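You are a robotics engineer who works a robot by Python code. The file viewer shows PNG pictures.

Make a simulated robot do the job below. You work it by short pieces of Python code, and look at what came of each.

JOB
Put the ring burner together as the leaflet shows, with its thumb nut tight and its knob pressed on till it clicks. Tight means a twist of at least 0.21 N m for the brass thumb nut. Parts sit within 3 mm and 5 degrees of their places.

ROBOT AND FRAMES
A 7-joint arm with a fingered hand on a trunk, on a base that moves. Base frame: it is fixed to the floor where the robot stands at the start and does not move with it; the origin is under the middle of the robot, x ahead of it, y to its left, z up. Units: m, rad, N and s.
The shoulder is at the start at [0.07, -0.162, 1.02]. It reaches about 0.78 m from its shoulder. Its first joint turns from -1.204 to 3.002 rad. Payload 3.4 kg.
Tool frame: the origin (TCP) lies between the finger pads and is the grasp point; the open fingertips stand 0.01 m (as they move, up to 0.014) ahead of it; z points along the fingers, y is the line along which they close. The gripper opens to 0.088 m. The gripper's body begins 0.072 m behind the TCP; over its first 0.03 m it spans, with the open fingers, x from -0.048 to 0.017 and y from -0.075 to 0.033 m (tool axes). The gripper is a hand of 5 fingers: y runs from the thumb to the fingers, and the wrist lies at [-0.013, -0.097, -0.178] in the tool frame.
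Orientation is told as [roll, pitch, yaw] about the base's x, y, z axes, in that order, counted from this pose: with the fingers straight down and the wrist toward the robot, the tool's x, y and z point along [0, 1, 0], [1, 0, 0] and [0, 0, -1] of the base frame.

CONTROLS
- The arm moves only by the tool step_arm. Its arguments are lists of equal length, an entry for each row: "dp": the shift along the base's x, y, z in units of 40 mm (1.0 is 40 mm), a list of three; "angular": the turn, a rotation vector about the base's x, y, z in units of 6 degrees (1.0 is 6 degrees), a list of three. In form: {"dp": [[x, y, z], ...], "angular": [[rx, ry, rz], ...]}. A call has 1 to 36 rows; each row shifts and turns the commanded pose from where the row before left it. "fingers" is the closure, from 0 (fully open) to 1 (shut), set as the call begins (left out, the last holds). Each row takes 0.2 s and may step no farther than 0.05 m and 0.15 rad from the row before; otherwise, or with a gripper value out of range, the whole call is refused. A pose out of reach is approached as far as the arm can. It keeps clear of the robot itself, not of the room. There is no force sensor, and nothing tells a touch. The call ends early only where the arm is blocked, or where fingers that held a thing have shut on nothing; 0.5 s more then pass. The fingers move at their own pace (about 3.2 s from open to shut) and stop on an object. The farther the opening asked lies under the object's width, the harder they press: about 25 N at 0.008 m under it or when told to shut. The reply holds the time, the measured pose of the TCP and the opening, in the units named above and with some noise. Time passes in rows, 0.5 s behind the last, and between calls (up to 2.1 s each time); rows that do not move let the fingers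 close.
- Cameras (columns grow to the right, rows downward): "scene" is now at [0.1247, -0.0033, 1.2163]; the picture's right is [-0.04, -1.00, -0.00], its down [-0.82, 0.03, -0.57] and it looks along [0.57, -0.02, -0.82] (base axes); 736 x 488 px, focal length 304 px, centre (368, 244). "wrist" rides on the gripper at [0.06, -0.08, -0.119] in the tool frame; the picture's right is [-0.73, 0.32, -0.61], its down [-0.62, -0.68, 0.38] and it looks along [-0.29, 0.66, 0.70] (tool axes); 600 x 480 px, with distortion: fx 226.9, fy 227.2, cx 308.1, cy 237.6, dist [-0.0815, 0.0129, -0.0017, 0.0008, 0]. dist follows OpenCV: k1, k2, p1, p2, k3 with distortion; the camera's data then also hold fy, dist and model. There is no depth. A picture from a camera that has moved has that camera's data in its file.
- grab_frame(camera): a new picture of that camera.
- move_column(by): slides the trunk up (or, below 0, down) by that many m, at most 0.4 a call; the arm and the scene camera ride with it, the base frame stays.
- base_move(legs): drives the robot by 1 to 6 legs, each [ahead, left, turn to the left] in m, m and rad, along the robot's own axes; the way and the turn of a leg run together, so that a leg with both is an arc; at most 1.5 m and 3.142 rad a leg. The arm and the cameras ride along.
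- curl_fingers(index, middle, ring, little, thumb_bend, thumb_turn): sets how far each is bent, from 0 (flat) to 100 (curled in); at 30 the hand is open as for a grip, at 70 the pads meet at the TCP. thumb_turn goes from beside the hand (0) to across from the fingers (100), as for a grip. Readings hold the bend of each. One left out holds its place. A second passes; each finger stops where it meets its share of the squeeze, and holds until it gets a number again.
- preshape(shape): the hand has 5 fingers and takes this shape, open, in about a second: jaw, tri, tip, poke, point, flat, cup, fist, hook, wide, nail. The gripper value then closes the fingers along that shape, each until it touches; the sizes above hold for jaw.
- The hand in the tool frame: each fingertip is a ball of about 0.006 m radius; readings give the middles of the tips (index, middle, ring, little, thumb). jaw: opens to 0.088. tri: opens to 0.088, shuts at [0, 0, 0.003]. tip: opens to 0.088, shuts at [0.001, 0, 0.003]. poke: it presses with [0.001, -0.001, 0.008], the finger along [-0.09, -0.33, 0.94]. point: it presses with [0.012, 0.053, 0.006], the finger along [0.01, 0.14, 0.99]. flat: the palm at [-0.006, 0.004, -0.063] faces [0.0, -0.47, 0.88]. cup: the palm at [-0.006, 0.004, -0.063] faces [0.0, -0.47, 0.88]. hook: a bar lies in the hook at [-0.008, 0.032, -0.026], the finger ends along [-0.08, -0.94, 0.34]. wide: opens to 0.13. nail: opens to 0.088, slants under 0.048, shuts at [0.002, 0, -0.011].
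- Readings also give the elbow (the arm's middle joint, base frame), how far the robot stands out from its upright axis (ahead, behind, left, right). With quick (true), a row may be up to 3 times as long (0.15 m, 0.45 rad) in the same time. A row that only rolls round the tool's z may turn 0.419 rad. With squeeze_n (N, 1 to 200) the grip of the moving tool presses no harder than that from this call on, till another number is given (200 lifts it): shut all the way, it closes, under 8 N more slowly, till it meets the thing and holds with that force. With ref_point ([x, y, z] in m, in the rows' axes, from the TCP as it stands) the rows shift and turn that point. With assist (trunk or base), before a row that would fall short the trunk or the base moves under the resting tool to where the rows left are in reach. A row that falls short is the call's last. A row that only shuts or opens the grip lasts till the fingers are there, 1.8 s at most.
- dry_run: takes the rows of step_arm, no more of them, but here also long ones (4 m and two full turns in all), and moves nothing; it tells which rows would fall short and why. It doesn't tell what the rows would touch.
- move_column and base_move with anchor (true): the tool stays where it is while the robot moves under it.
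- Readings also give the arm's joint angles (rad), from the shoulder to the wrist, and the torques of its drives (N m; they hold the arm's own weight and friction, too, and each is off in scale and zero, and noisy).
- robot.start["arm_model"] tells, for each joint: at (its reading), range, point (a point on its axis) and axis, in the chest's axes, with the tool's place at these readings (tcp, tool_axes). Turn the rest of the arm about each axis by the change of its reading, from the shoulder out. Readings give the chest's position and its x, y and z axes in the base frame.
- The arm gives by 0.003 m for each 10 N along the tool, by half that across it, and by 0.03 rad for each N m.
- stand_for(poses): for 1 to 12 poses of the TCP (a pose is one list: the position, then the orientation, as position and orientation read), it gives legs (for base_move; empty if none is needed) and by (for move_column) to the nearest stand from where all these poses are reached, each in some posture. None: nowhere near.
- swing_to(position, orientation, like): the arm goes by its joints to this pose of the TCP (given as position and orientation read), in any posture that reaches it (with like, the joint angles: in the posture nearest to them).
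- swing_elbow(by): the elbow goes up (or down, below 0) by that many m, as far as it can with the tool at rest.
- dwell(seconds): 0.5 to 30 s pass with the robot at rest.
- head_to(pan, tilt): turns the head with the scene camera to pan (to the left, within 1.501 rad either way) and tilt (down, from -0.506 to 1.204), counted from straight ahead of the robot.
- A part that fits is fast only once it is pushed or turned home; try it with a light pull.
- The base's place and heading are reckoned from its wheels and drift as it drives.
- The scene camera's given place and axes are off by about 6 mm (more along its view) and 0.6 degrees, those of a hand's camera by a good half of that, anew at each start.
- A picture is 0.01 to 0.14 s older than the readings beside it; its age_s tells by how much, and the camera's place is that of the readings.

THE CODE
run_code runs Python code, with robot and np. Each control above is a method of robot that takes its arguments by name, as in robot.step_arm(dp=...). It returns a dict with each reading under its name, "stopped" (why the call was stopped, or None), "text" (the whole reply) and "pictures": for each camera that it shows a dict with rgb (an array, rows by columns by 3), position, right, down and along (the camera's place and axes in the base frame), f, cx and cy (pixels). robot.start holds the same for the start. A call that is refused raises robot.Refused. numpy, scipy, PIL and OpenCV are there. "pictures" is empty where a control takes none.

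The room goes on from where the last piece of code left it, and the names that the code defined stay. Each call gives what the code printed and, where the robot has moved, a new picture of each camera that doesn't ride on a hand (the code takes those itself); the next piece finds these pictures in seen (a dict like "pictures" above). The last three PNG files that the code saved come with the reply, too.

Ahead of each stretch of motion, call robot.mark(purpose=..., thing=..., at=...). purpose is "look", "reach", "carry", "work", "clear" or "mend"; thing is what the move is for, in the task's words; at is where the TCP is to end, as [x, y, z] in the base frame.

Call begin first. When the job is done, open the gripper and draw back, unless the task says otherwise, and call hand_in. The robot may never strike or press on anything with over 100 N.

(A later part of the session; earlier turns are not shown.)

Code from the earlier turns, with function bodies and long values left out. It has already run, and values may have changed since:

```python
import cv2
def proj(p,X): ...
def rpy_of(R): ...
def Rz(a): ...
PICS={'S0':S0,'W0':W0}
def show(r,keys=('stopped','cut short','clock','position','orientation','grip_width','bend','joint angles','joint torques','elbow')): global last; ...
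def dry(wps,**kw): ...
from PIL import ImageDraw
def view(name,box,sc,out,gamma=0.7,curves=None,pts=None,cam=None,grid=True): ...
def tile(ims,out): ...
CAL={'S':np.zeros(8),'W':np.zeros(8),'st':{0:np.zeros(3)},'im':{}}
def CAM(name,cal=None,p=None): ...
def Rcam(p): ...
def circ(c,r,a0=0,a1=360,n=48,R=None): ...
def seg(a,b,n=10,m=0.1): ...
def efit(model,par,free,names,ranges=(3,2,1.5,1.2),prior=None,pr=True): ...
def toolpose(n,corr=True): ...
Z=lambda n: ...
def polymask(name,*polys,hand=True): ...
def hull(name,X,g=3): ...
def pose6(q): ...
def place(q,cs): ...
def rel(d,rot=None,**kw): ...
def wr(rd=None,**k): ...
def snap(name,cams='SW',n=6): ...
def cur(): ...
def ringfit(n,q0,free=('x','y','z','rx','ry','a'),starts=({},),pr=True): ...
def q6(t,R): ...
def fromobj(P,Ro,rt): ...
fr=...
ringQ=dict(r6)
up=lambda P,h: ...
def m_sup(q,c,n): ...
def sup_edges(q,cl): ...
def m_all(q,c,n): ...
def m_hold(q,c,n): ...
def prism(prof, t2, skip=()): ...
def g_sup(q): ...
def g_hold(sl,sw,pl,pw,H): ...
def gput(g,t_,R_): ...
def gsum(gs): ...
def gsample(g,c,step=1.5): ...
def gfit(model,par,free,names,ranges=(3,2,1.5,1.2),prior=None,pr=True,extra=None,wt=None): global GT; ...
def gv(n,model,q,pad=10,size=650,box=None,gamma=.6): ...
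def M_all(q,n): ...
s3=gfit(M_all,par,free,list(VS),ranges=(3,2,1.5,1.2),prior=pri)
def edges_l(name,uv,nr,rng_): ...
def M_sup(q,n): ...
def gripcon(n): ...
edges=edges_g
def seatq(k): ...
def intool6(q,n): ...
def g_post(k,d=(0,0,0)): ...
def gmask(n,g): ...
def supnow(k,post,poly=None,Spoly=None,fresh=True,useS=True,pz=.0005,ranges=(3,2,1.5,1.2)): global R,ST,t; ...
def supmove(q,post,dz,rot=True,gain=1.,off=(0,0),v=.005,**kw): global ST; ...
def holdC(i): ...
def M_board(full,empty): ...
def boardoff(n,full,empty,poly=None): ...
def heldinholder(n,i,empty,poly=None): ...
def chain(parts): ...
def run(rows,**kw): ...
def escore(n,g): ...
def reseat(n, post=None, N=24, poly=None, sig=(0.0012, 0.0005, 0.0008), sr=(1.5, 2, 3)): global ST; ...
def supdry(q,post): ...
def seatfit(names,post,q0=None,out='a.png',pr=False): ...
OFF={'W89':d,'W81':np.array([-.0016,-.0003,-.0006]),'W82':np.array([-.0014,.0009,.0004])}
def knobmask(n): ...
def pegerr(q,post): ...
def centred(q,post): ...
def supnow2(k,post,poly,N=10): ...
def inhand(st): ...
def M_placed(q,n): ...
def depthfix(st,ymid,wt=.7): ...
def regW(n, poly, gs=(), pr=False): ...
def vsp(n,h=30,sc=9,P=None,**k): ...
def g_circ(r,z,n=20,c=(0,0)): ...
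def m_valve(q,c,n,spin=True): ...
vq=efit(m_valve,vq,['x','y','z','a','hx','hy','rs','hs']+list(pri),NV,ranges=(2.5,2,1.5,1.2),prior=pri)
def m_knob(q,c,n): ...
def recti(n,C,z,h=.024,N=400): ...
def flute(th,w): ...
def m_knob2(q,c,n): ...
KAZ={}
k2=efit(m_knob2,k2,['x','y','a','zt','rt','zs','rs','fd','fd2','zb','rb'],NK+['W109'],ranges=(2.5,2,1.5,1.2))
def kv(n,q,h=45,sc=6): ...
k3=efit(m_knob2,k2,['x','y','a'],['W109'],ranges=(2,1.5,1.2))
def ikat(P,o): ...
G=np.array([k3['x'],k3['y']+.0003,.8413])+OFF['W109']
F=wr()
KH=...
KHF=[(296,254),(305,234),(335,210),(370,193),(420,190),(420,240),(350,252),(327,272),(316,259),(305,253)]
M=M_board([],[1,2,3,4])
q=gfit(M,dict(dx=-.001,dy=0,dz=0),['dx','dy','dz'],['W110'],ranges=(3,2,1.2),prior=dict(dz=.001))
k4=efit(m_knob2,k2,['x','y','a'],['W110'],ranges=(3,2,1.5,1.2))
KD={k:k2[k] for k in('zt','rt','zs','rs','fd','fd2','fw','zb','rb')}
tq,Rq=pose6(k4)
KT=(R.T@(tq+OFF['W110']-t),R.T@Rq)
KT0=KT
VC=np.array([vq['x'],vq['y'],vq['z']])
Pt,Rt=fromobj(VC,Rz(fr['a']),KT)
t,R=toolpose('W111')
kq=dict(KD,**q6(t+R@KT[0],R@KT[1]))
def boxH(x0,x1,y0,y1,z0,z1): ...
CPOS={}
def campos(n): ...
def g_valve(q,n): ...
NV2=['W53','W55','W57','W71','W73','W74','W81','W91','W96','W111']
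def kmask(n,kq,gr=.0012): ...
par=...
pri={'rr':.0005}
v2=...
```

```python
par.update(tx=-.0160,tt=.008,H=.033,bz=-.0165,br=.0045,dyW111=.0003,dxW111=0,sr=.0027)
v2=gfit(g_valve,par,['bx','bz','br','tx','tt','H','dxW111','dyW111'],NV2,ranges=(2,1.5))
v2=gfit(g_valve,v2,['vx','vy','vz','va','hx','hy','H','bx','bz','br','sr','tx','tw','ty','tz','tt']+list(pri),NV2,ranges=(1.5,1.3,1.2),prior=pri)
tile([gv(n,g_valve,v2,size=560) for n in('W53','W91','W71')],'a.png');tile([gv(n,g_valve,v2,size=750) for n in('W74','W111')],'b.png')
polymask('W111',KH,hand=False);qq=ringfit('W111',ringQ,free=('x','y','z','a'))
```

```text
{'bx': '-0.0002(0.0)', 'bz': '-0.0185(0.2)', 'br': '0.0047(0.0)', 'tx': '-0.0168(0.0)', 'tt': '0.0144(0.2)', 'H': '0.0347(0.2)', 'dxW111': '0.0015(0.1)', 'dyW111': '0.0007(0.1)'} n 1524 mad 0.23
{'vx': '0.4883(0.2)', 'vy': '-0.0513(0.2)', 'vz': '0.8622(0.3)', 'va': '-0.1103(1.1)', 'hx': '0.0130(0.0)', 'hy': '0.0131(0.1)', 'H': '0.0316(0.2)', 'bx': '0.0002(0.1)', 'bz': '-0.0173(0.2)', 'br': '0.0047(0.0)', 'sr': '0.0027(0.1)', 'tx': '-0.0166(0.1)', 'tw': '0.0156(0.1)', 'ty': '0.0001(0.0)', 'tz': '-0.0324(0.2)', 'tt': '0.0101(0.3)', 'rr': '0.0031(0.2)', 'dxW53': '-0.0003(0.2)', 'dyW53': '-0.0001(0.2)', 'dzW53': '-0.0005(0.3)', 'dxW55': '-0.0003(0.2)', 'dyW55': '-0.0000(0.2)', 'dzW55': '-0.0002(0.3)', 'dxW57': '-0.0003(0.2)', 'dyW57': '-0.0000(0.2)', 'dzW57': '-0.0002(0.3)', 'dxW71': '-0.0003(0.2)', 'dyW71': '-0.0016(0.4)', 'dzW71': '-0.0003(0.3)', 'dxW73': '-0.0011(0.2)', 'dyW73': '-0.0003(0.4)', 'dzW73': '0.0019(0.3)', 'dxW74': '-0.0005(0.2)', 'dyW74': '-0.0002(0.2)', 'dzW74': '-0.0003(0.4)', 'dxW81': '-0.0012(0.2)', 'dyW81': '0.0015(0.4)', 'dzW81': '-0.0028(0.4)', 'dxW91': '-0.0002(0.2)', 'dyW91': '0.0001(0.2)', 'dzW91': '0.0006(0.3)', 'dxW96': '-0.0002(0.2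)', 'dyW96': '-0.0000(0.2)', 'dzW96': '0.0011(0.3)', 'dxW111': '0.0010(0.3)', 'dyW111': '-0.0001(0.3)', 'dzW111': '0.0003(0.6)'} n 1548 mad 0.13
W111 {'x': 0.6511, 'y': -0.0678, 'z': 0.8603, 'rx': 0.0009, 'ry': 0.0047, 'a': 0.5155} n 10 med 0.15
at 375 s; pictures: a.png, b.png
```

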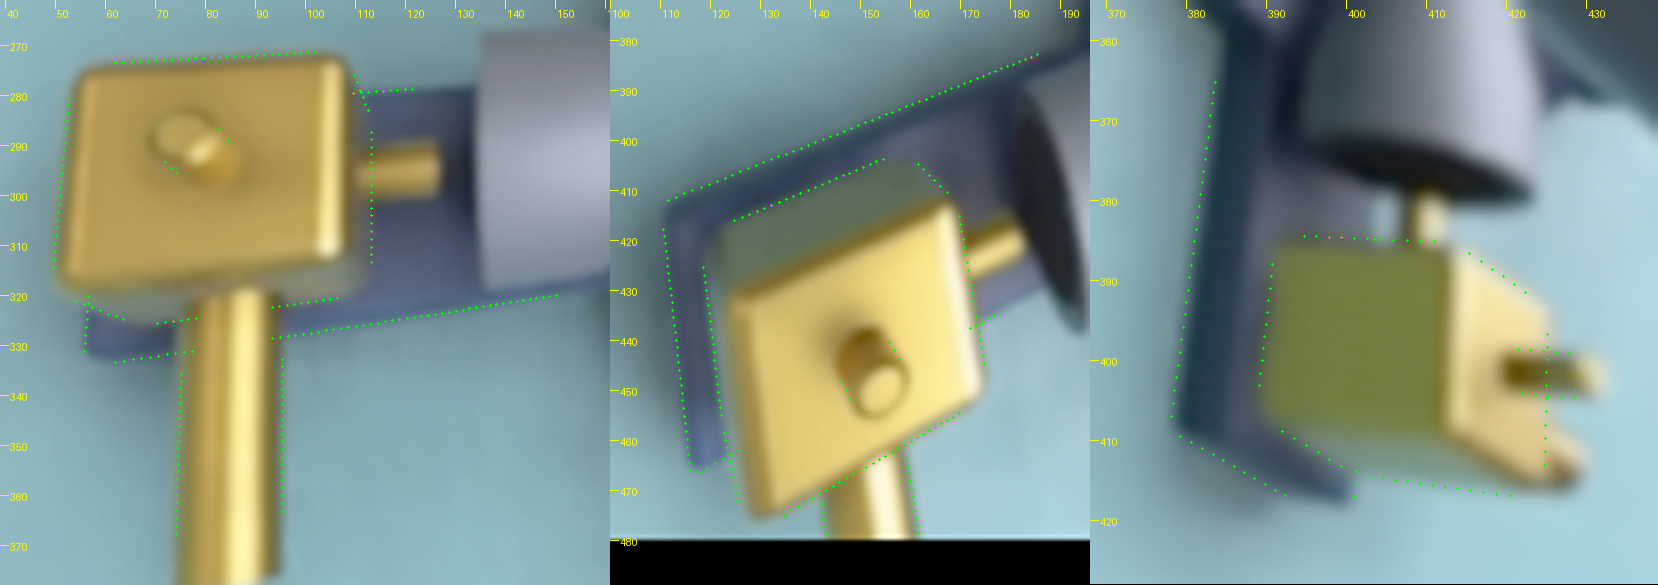

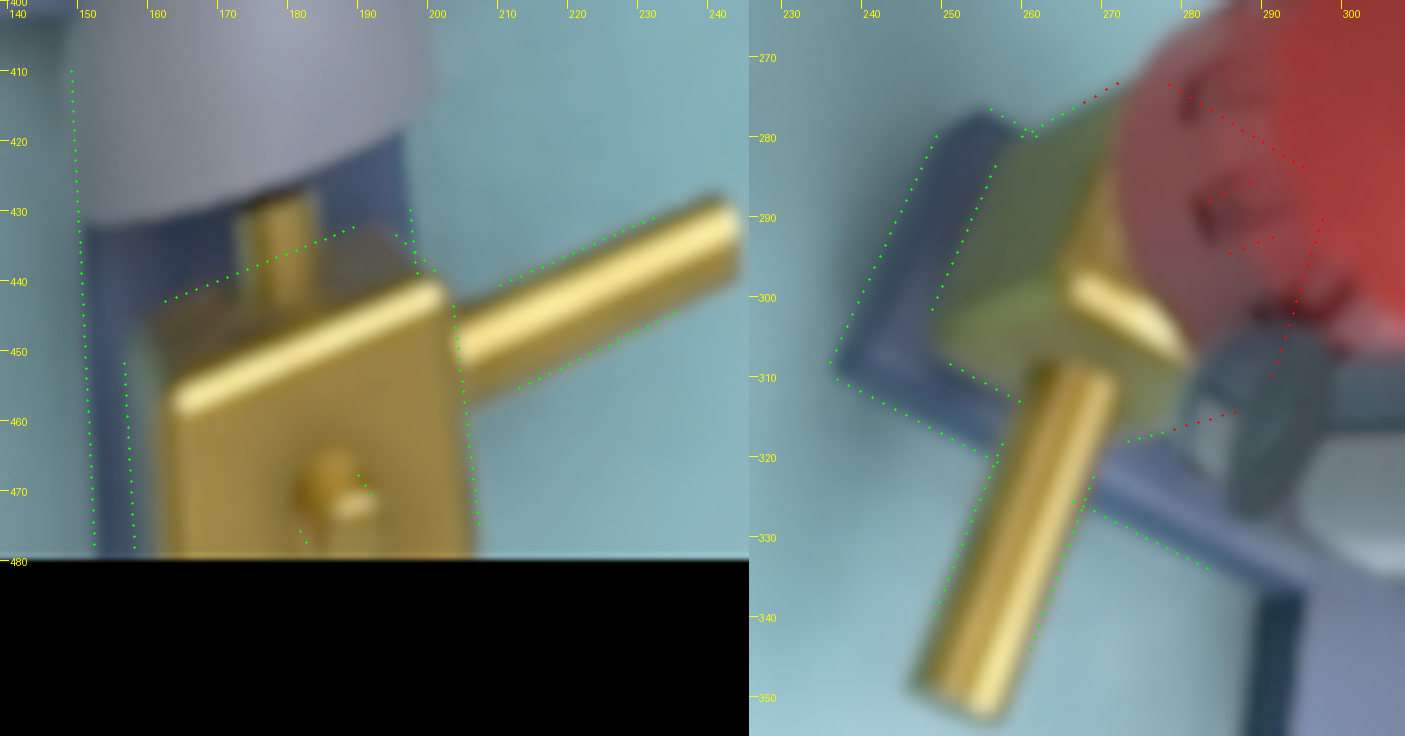

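```python
VP={k:v2[k] for k in v2 if k[:2] not in('dx','dy','dz')};VC=np.array([VP['vx'],VP['vy'],.8632])
def m_knob3(q,c,n):
    o=m_knob2(q,c,n);tq,Rq=pose6(q);az=KAZ[n][0];cl=Rq.T@(c['position']-tq);h_=np.arccos(q['rb']/np.hypot(*cl[:2]));a0=np.arctan2(cl[1],cl[0])
    for s_ in(1,-1):
        p=q['rb']*np.array([np.cos(a0+s_*h_),np.sin(a0+s_*h_),0]);o.append(seg(p+[0,0,.001],p+[0,0,.008],6)@Rq.T+tq)
    return o
def locvalve(n,pz=.0006,rg=(2.5,1.8,1.2)):
    CAL['im'].pop(n,None);ks=['d'+a_+n for a_ in 'xyz'];q=gfit(g_valve,dict(VP,**{k:0 for k in ks}),ks,[n],ranges=rg,prior={ks[2]:pz},pr=False)
    d=np.array([q[k] for k in ks]);CAL['im'][n]=np.r_[-d,0,0,0];return d
def knobnow(k,fresh=True,pz=.0004,out='a.png'):
    global t,R
    if fresh:snap(k)
    n,s='W'+k,'S'+k;t,R=toolpose(n,False);zr=PICS[n]['rd']['position'][2];kq=dict(KD,**q6(t+R@KT[0],R@KT[1]))
    polymask(n,KH,KHF,hand=False);kmask(n,kq);d=locvalve(n);tw=toolpose(n)[0]
    polymask(s,hand=False);kmask(s,kq,.003);ft=np.array(PICS[n]['rd']['fingertips'])
    def fmask():
        for i,sg in((0,1),(1,1),(4,-1)):
            P=t+R@ft[i];X=np.concatenate([circ(p,.0085,n=16,R=Rcam(CAM(s))) for p in(P,P+R@[0,sg*.014,-.012],P+R@[0,sg*.018,-.035])]);cv2.fillPoly(PICS[s]['mask'],[hull(s,X)],0)
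    fmask();ds=locvalve(s,.0001)
    t,R=toolpose(n);kq=dict(KD,**q6(t+R@KT[0],R@KT[1]));polymask(n,KH,hand=False);polymask(s,hand=False);fmask()
    qw=efit(m_knob3,kq,['x','y','z','rx','ry','a'],[n],ranges=(2.5,1.8,1.2),prior=dict(z=pz,rx=.02,ry=.02))
    qs=efit(m_knob3,qw,['x','y'],[s],ranges=(1.5,1.2,1.),pr=False)
    print('cam offsets',d*1e3,ds*1e3,'read z',zr,'tool z',t[2]);print('knob base from valve top, mm: wrist',1e3*(pose6(qw)[0]-VC),'scene',1e3*(pose6(qs)[0]-VC),'tilt deg',np.degrees([qw['rx'],qw['ry']]),'in tool',1e3*R.T@(pose6(qw)[0]-t))
    ims=[]
    for nn,qq,b in((n,qw,(228,240,340,356)),(s,qs,(416,244,460,290))):
        im=gv(nn,g_valve,VP,box=b,size=810);sc=im.width/(b[2]-b[0]);dd=ImageDraw.Draw(im)
        for u,v in(proj(CAM(nn),np.concatenate(m_knob3(qq,CAM(nn),nn)))-b[:2])*sc:dd.ellipse([u-1,v-1,u+1,v+1],fill='cyan')
        ims.append(im)
    tile(ims,out);return qw,qs
qw,qs=knobnow('111',fresh=False)
for s in('S108','S102','S70'):
    polymask(s,hand=False);sv=CAL['im'].get(s);print(s,locvalve(s,.0001)*1e3)
tile([vsp(s,14,22,P=VC,curves=[circ([VC[0],VC[1],.8753],.0027,n=12),circ(VC,.0027,n=12)],gamma=1.2) for s in('S108','S102','S70')],'b.png')
```

```text
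{'x': '0.4873(0.4)', 'y': '-0.0526(0.5)', 'z': '0.8799(0.7)', 'rx': '-0.0279(9.9)', 'ry': '-0.0113(8.4)', 'a': '-0.1221(16.5)'} n 102 mad 0.24
cam offsets [ 1.0587 -0.0304  0.1719] [ 0.1467 -0.398  -0.0004] read z 0.891 tool z 0.8912956505688054
knob base from valve top, mm: wrist [-0.9917 -1.2959 16.6758] scene [-0.7642 -0.5301 16.6758] tilt deg [-1.598  -0.6487] in tool [ 0.0871  0.0651 11.4202]
S108 [-0.1079  0.253   0.0003]
S102 [ 0.1838 -0.1132 -0.0014]
S70 [ 0.0199 -0.0732 -0.0005]
at 375 s; pictures: a.png, b.png
```

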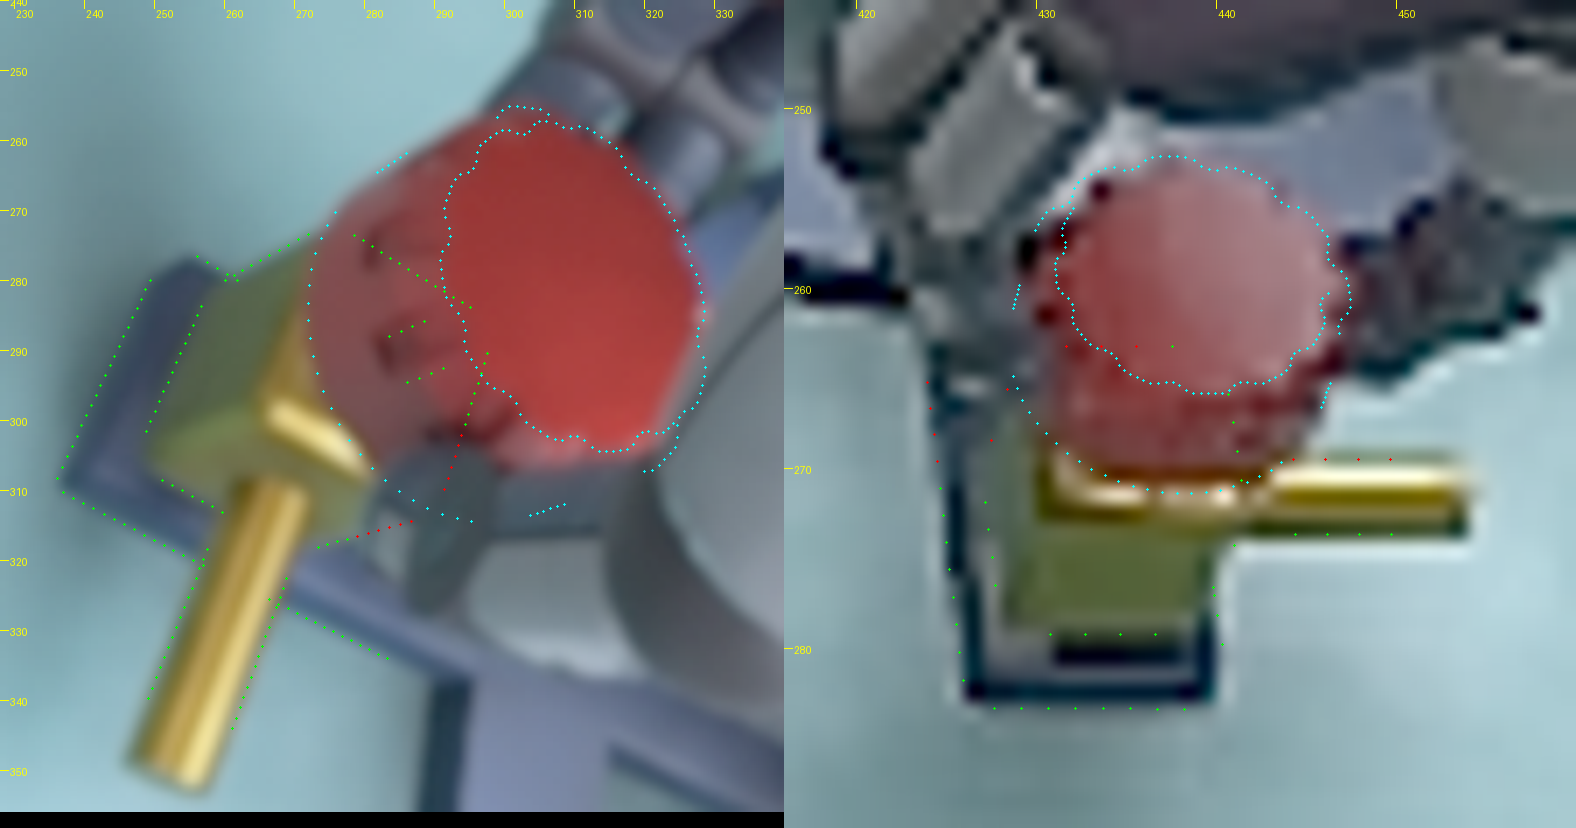

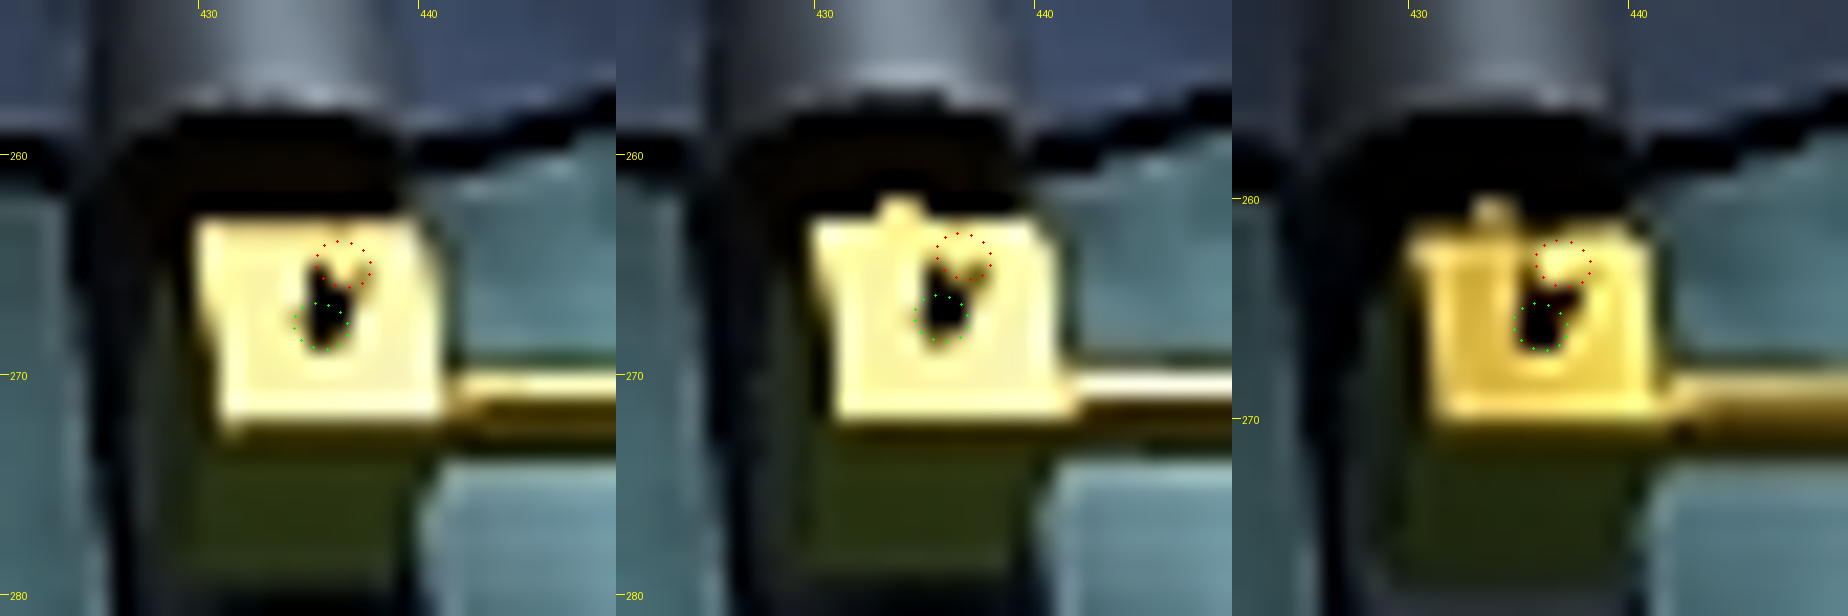

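```python
r=rel(np.array([.0009,.00095,-.0033]),v=.002,quiet=True);print(last['fingertips']);qw,qs=knobnow('112');F0=wr()
```

```text
position [0.487, -0.0541, 0.8894]
  orientation [-0.004, -0.004, 1.365]
  grip_width 0.0304
  joint torques [6.21, 0.62, 3.65, 1.32, 0.21, 0.27, -0.04]
  joints allow a turn about the tool's z of [0.175, -2.793]
[[0.0068, 0.021, 0.003], [-0.0064, 0.0212, 0.0026], [-0.02, -0.0043, -0.0554], [-0.0309, -0.004, -0.0601], [-0.0007, -0.0218, 0.0019]]
{'x': '0.4884(0.3)', 'y': '-0.0526(0.4)', 'z': '0.8770(0.5)', 'rx': '-0.0276(8.9)', 'ry': '-0.0144(9.0)', 'a': '-0.1173(15.4)'} n 103 mad 0.23
cam offsets [1.1921 1.4689 0.1323] [ 0.3491 -0.2969 -0.0004] read z 0.8894 tool z 0.8885760618790867
knob base from valve top, mm: wrist [ 0.09   -1.2553 13.8286] scene [ 0.1584  0.1191 13.8286] tilt deg [-1.5789 -0.8231] in tool [ 0.0339  0.1944 11.5486]
  hand exerts F [ 0.3  1.2 -1.9] M [-0.02  -0.007 -0.051] sd [0.57 0.84 1.29 0.08 0.08 0.06]
at 376 s; pictures: scene, a.png
```

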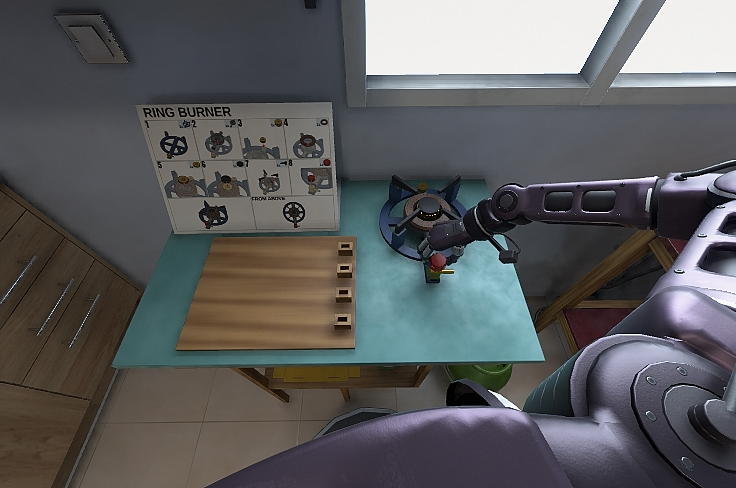

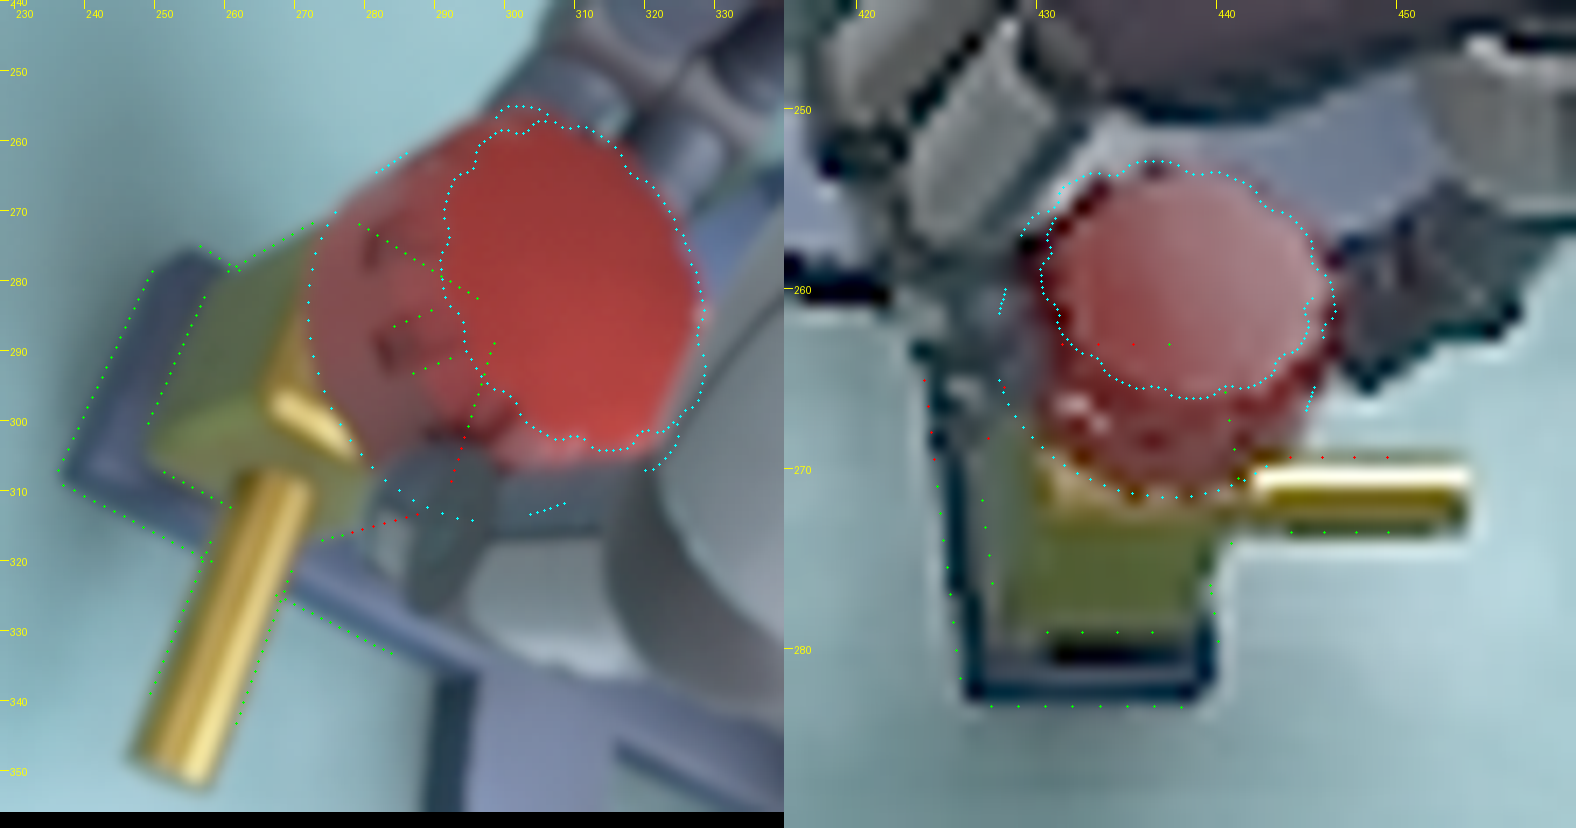

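```python
def kedges(n,kt):
    t,R=toolpose(n);q=dict(KD,**q6(t+R@kt[0],R@kt[1]));KAZ[n]=KAZ['W112'];uvs=[proj(CAM(n),c) for c in m_knob3(q,CAM(n),n)]
    tg=np.concatenate([np.gradient(u,axis=0) for u in uvs]);nr=np.c_[tg[:,1],-tg[:,0]];nr/=np.linalg.norm(nr,axis=1)[:,None];uv=np.concatenate(uvs);e,ok=edges(n,uv,nr,1.8);return uv,((e-uv)*nr).sum(1),ok,nr
A_,B_=kedges('W110',KT0),kedges('W112',KT0)
for i in range(0,len(A_[0]),3):
    if B_[2][i]:print(A_[0][i].round(),A_[3][i].round(1),A_[1][i].round(2) if A_[2][i] else None,B_[1][i].round(2))
def redv(n,b,sc):
    a=PICS[n]['rgb'].astype(float);g=np.clip((a[...,0]-a[...,1])*4+60,0,255).astype(np.uint8);PICS['X']=dict(PICS[n],rgb=np.dstack([g]*3));return view('X',b,sc,None,gamma=1,cam=CAM(n))
tile([view('W110',(265,248,335,318),9,None,gamma=.5),view('W112',(265,248,335,318),9,None,gamma=.5),redv('W112',(265,248,335,318),9)],'a.png')
```

```text
[306. 257.] [0. 1.] -1.3 -1.18
[304. 259.] [0.7 0.7] -0.42 -0.8
[301. 259.] [-0.2  1. ] -1.18 0.83
[296. 262.] [1.  0.2] None -0.17
[295. 265.] [0.4 0.9] None -0.8
[293. 267.] [0.9 0.4] None -0.17
[291. 270.] [1.  0.1] None 0.2
[292. 274.] [1.  0.1] None -0.8
[291. 277.] [1.  0.1] None 0.2
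[291. 281.] [ 1.  -0.2] None 0.45
[293. 285.] [ 0.8 -0.6] -0.17 0.07
[294. 289.] [ 1.  -0.1] -0.55 0.95
[296. 293.] [ 0.8 -0.5] 0.33 0.33
[298. 296.] [ 0.4 -0.9] 0.08 0.45
[301. 298.] [ 0.9 -0.5] -0.05 0.2
[304. 301.] [ 0.6 -0.8] -0.17 0.45
[307. 303.] [ 0.2 -1. ] -0.17 0.45
[310. 303.] [ 0.2 -1. ] 0.45 0.45
[328. 280.] [-1.   0.2] -0.17 -0.05
[326. 276.] [-1.   0.3] 0.7 0.7
[325. 272.] [-0.9  0.5] -0.3 -0.43
[323. 269.] [-0.8  0.5] -0.17 -0.05
[320. 266.] [-0.5  0.9] -0.17 0.08
[317. 263.] [-0.9  0.4] -1.3 -1.42
[315. 260.] [-0.6  0.8] 0.33 0.57
[312. 258.] [-0.3  0.9] 1.58 1.32
[309. 258.] [-0.4  0.9] -0.55 -0.3
[305. 255.] [-0.4  0.9] 0.2 0.45
[302. 255.] [-0.  1.] 0.32 -0.18
[275. 271.] [0.9 0.5] None 0.07
[273. 277.] [1.  0.2] None -0.68
[273. 292.] [ 1.  -0.3] None -0.3
[276. 299.] [ 0.9 -0.5] None -0.43
[280. 306.] [ 0.7 -0.7] -1.05 -0.3
[283. 263.] [-0.5 -0.9] None -0.92
[286. 262.] [-0.5 -0.9] None -0.8
at 376 s; pictures: a.png
```

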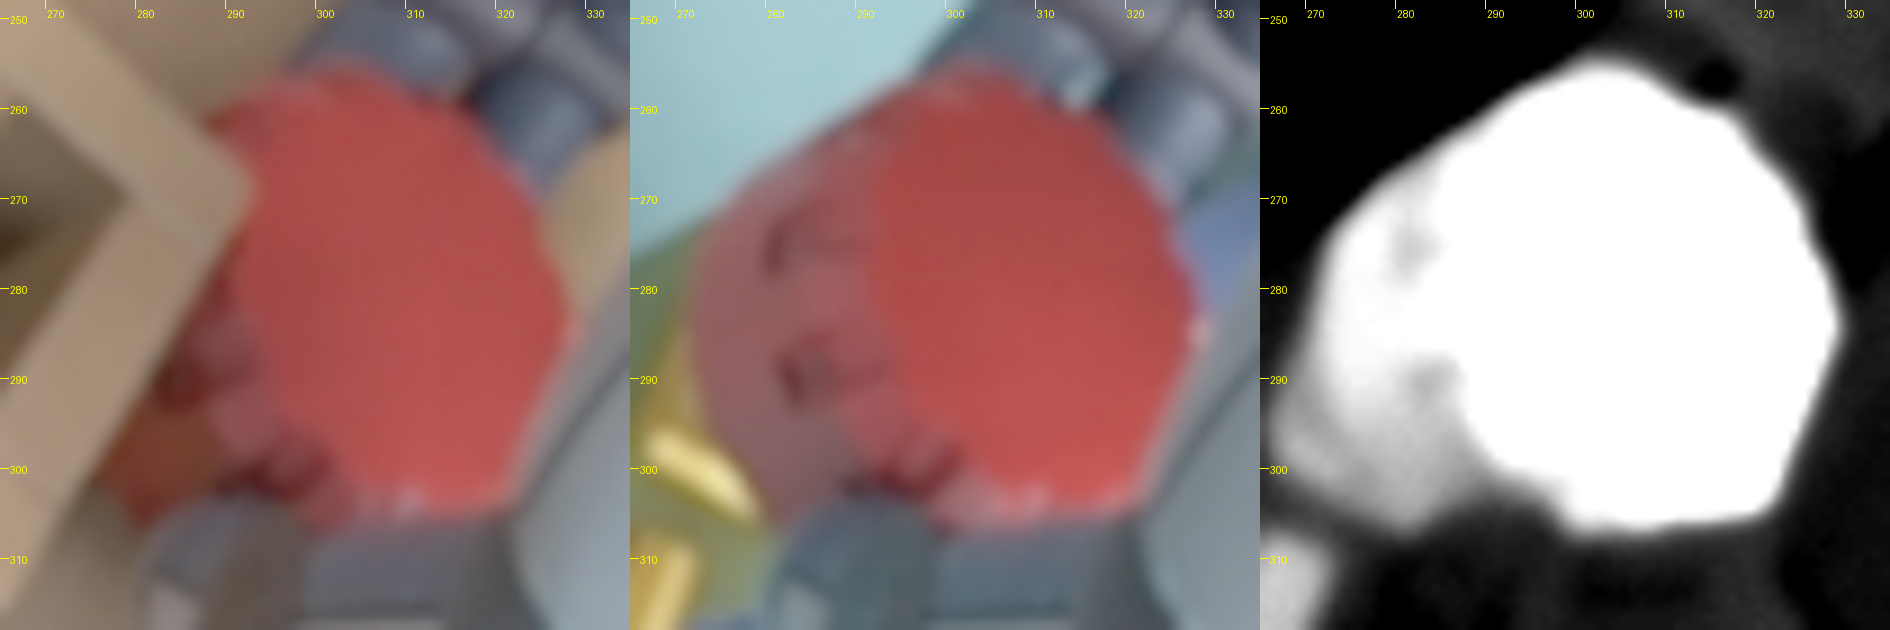

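```python
KD.update(rb=.0185,zb=.0001)
t,R=cur()
r=run(chain([([(t+[0,.00075,-.0006],R)],dict(v=.001,ease=False)),([(t+[0,.00075,-.0052],R)],dict(v=.0016,ease=False))]))
qw,qs=knobnow('113');F=wr()
```

```text
4 every row is in reach
  clock 377.1
  position [0.4877, -0.0528, 0.8849]
  orientation [-0.006, -0.004, 1.365]
  grip_width 0.0304
  bend [56.0, 57.0, 100.0, 100.0, 55.0, 100.0]
  joint angles [1.429, 1.316, -2.094, 1.787, 2.129, -0.499, -1.196]
  joint torques [6.29, 0.87, 3.8, 1.05, 0.35, 0.25, -0.11]
  elbow [0.3104, -0.274, 1.2179]
  joints allow a turn about the tool's z of [0.175, -2.793]
{'x': '0.4874(0.4)', 'y': '-0.0517(0.6)', 'z': '0.8731(0.8)', 'rx': '-0.0350(9.8)', 'ry': '-0.0078(7.5)', 'a': '-0.1457(15.4)'} n 106 mad 0.24
cam offsets [ 1.4674 -0.1111  0.0231] [ 0.4066 -0.1525 -0.0004] read z 0.8849 tool z 0.8830429689739439
knob base from valve top, mm: wrist [-0.9126 -0.3977  9.9457] scene [-1.0008  0.4918  9.9457] tilt deg [-2.0082 -0.4492] in tool [ 1.0295 -1.0502  9.8863]
  hand exerts F [ 0.4  0.8 -0.8] M [0.031 0.006 0.03 ] sd [0.57 0.85 1.3  0.08 0.08 0.06]
at 377 s; pictures: scene, a.png
```

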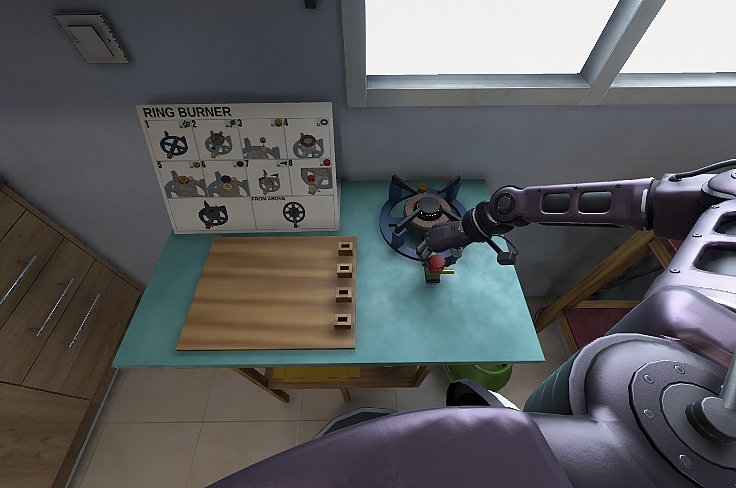

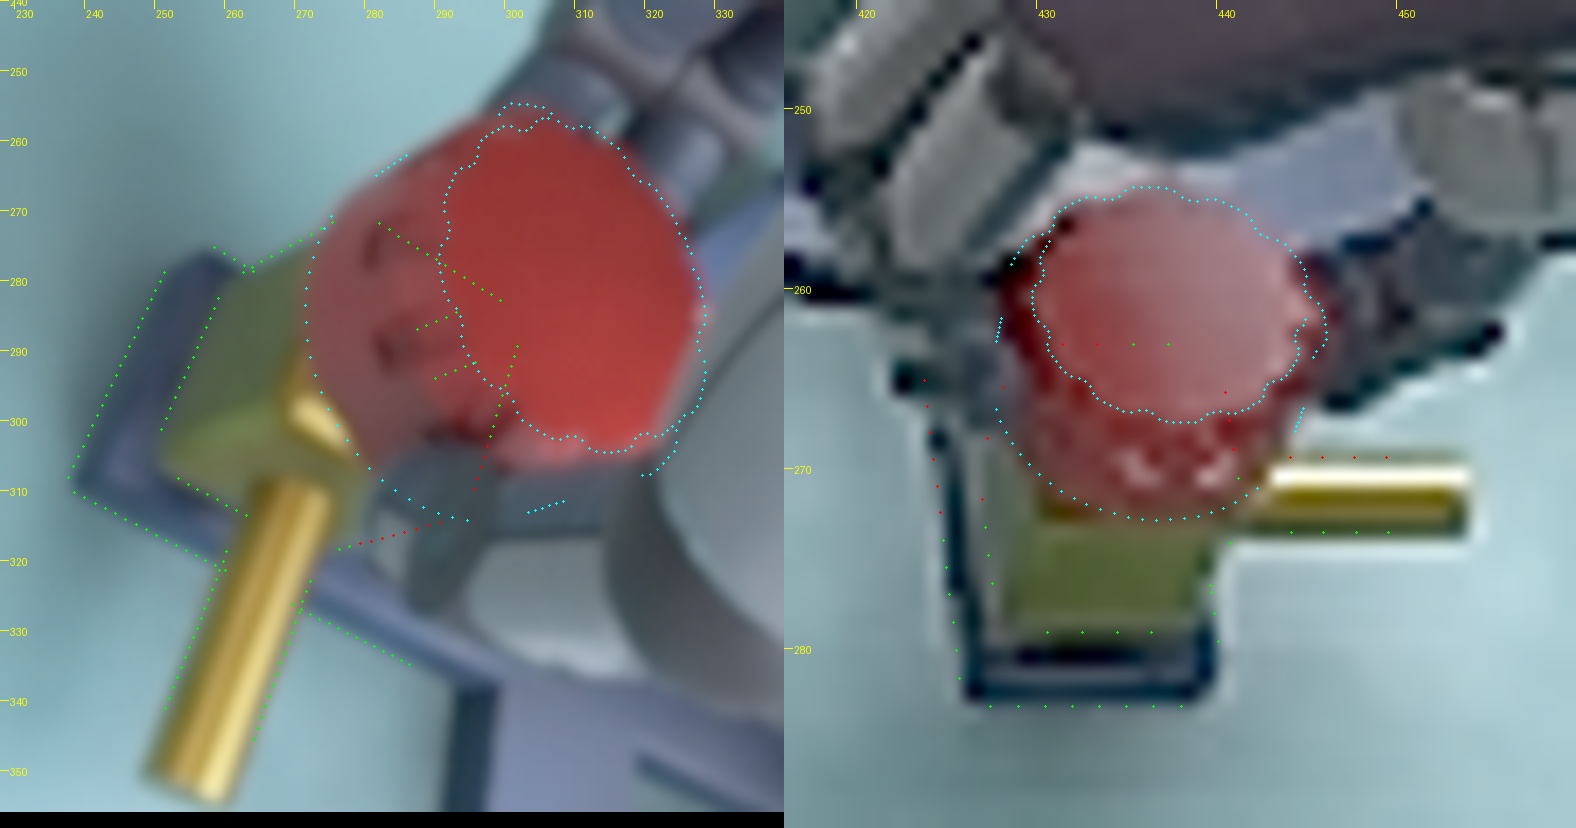

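```python
KD.update(rb=.019,zb=.0007)
robot.mark(purpose='work',thing='knob',at=[0.4885,-0.052,0.875])
r=rel(np.array([0,0,-.0045]),v=.0016,ease=False,quiet=True);qw,qs=knobnow('114',pz=.0002);F=wr()
```

```text
position [0.4882, -0.0529, 0.8793]
  orientation [-0.004, -0.004, 1.365]
  grip_width 0.0304
  joint torques [6.37, 0.74, 4.05, 0.87, 0.36, 0.26, -0.12]
  joints allow a turn about the tool's z of [0.175, -2.793]
{'x': '0.4886(0.2)', 'y': '-0.0508(0.2)', 'z': '0.8680(0.3)', 'rx': '-0.0190(8.3)', 'ry': '-0.0103(8.5)', 'a': '-0.1207(16.1)'} n 95 mad 0.22
cam offsets [ 0.7138 -0.1922  0.2838] [ 0.3899 -0.2408 -0.0003] read z 0.8793 tool z 0.8796851230216718
knob base from valve top, mm: wrist [0.2212 0.4993 4.8332] scene [-0.5082  1.0802  4.8332] tilt deg [-1.0912 -0.5882] in tool [-0.0649  0.2289 11.6536]
  hand exerts F [ 0.6  0.6 -0.2] M [0.034 0.019 0.045] sd [0.57 0.85 1.31 0.08 0.08 0.06]
at 378 s; pictures: scene, a.png
```

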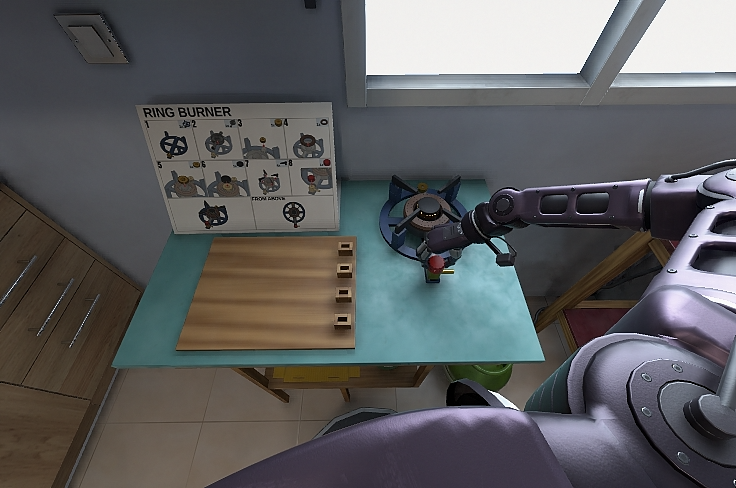

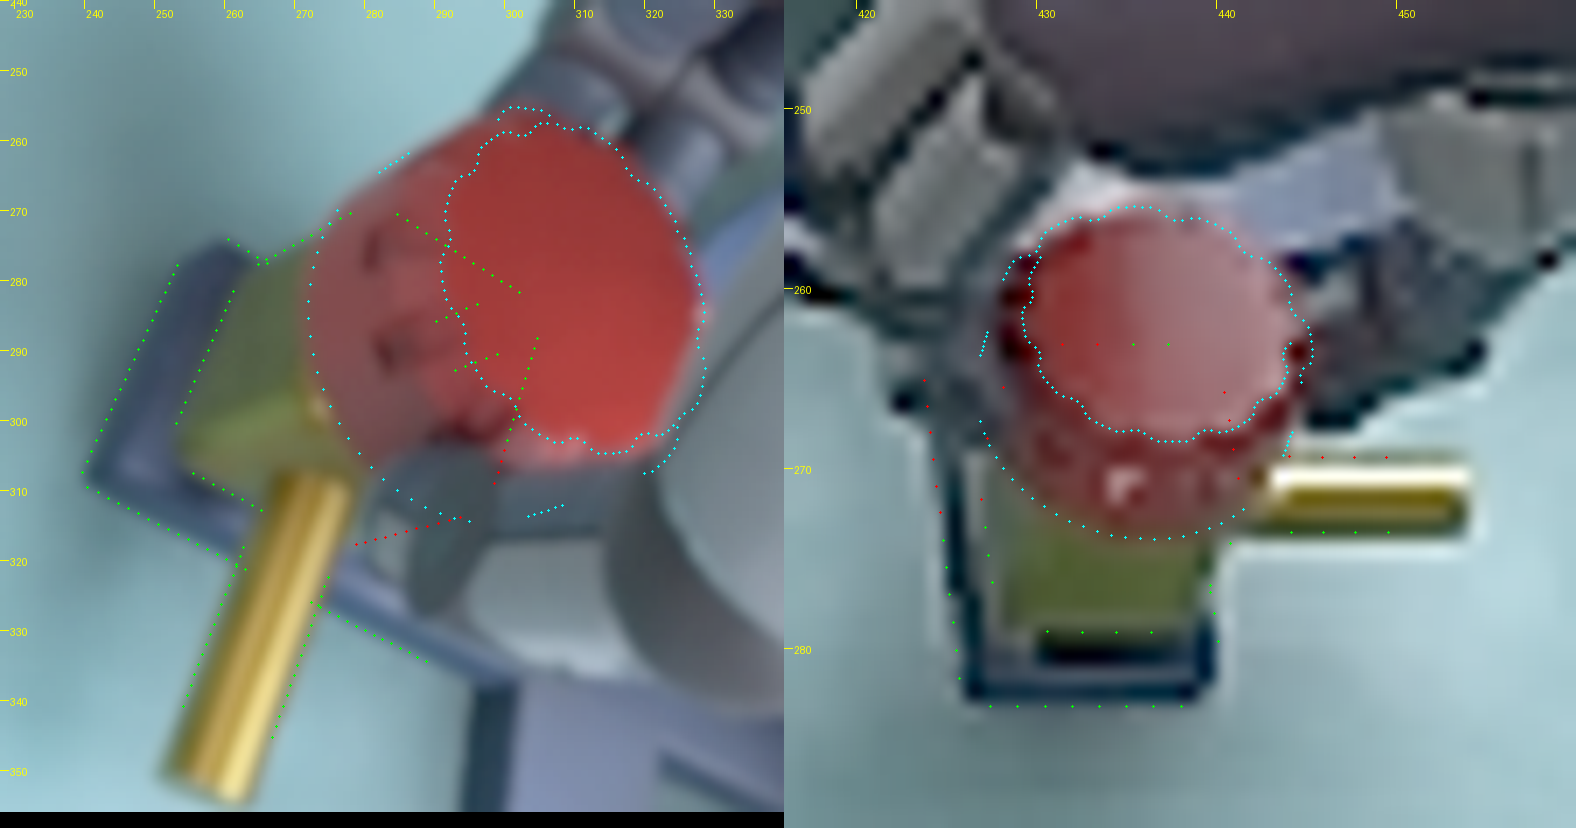

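```python
r=rel(np.array([0,-.0004,-.004]),v=.0014,ease=False,quiet=True,squeeze_n=25);qw,qs=knobnow('115',pz=.0002,out='b.png');F=wr();print(last['fingertips'])
if F[2]>-12:
    r=rel(np.array([0,0,-.0035]),v=.0012,ease=False,quiet=True);qw,qs=knobnow('116',pz=.0002);F=wr();print(last['fingertips'])
```

```text
position [0.4879, -0.0529, 0.876]
  orientation [-0.005, -0.012, 1.365]
  grip_width 0.0254
  joint torques [5.46, 1.62, 3.2, 0.71, 0.18, 0.2, -0.14]
  joints allow a turn about the tool's z of [0.175, -2.793]
{'x': '0.4873(0.6)', 'y': '-0.0526(0.8)', 'z': '0.8668(1.0)', 'rx': '-0.0170(12.5)', 'ry': '-0.0025(10.0)', 'a': '-0.1199(15.4)'} n 98 mad 0.29
cam offsets [0.701  0.5786 0.063 ] [ 0.1437 -0.4236 -0.0004] read z 0.876 tool z 0.8758350546504403
knob base from valve top, mm: wrist [-1.016  -1.3212  3.6323] scene [-1.7232 -2.4865  3.6323] tilt deg [-0.9745 -0.1427] in tool [ 1.061  -1.6255  8.9801]
  hand exerts F [ 0.5  0.3 -2.8] M [ 0.032 -0.002  0.027] sd [0.57 0.85 1.31 0.08 0.08 0.06]
[[0.008, 0.0191, 0.003], [-0.0079, 0.0187, 0.003], [-0.0222, -0.0033, -0.0547], [-0.0309, -0.004, -0.0601], [0.0, -0.0215, 0.0021]]
  position [0.488, -0.0529, 0.8755]
  orientation [-0.008, -0.01, 1.365]
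  grip_width 0.0248
  joint torques [3.34, 0.4, 1.58, 0.54, -0.04, 0.0, -0.17]
  joints allow a turn about the tool's z of [0.175, -2.793]
{'x': '0.4873(0.5)', 'y': '-0.0524(0.6)', 'z': '0.8664(0.8)', 'rx': '-0.0124(11.0)', 'ry': '0.0073(11.8)', 'a': '-0.1191(17.2)'} n 104 mad 0.29
cam offsets [-0.4068 -0.2271  0.058 ] [ 0.3159 -0.5714 -0.0001] read z 0.8755 tool z 0.8748519842687306
knob base from valve top, mm: wrist [-1.0794 -1.1108  3.1872] scene [-1.3894 -1.0486  3.1872] tilt deg [-0.7128  0.4204] in tool [ 1.3689 -1.6651  8.4335]
  hand exerts F [ 0.4  1.5 -9.4] M [0.027 0.017 0.05 ] sd [0.57 0.85 1.31 0.08 0.08 0.06]
[[0.008, 0.0191, 0.003], [-0.0079, 0.0189, 0.0017], [-0.0222, -0.0033, -0.0547], [-0.0309, -0.004, -0.0601], [0.0, -0.0215, 0.0021]]
at 380 s; pictures: scene, b.png, a.png
```

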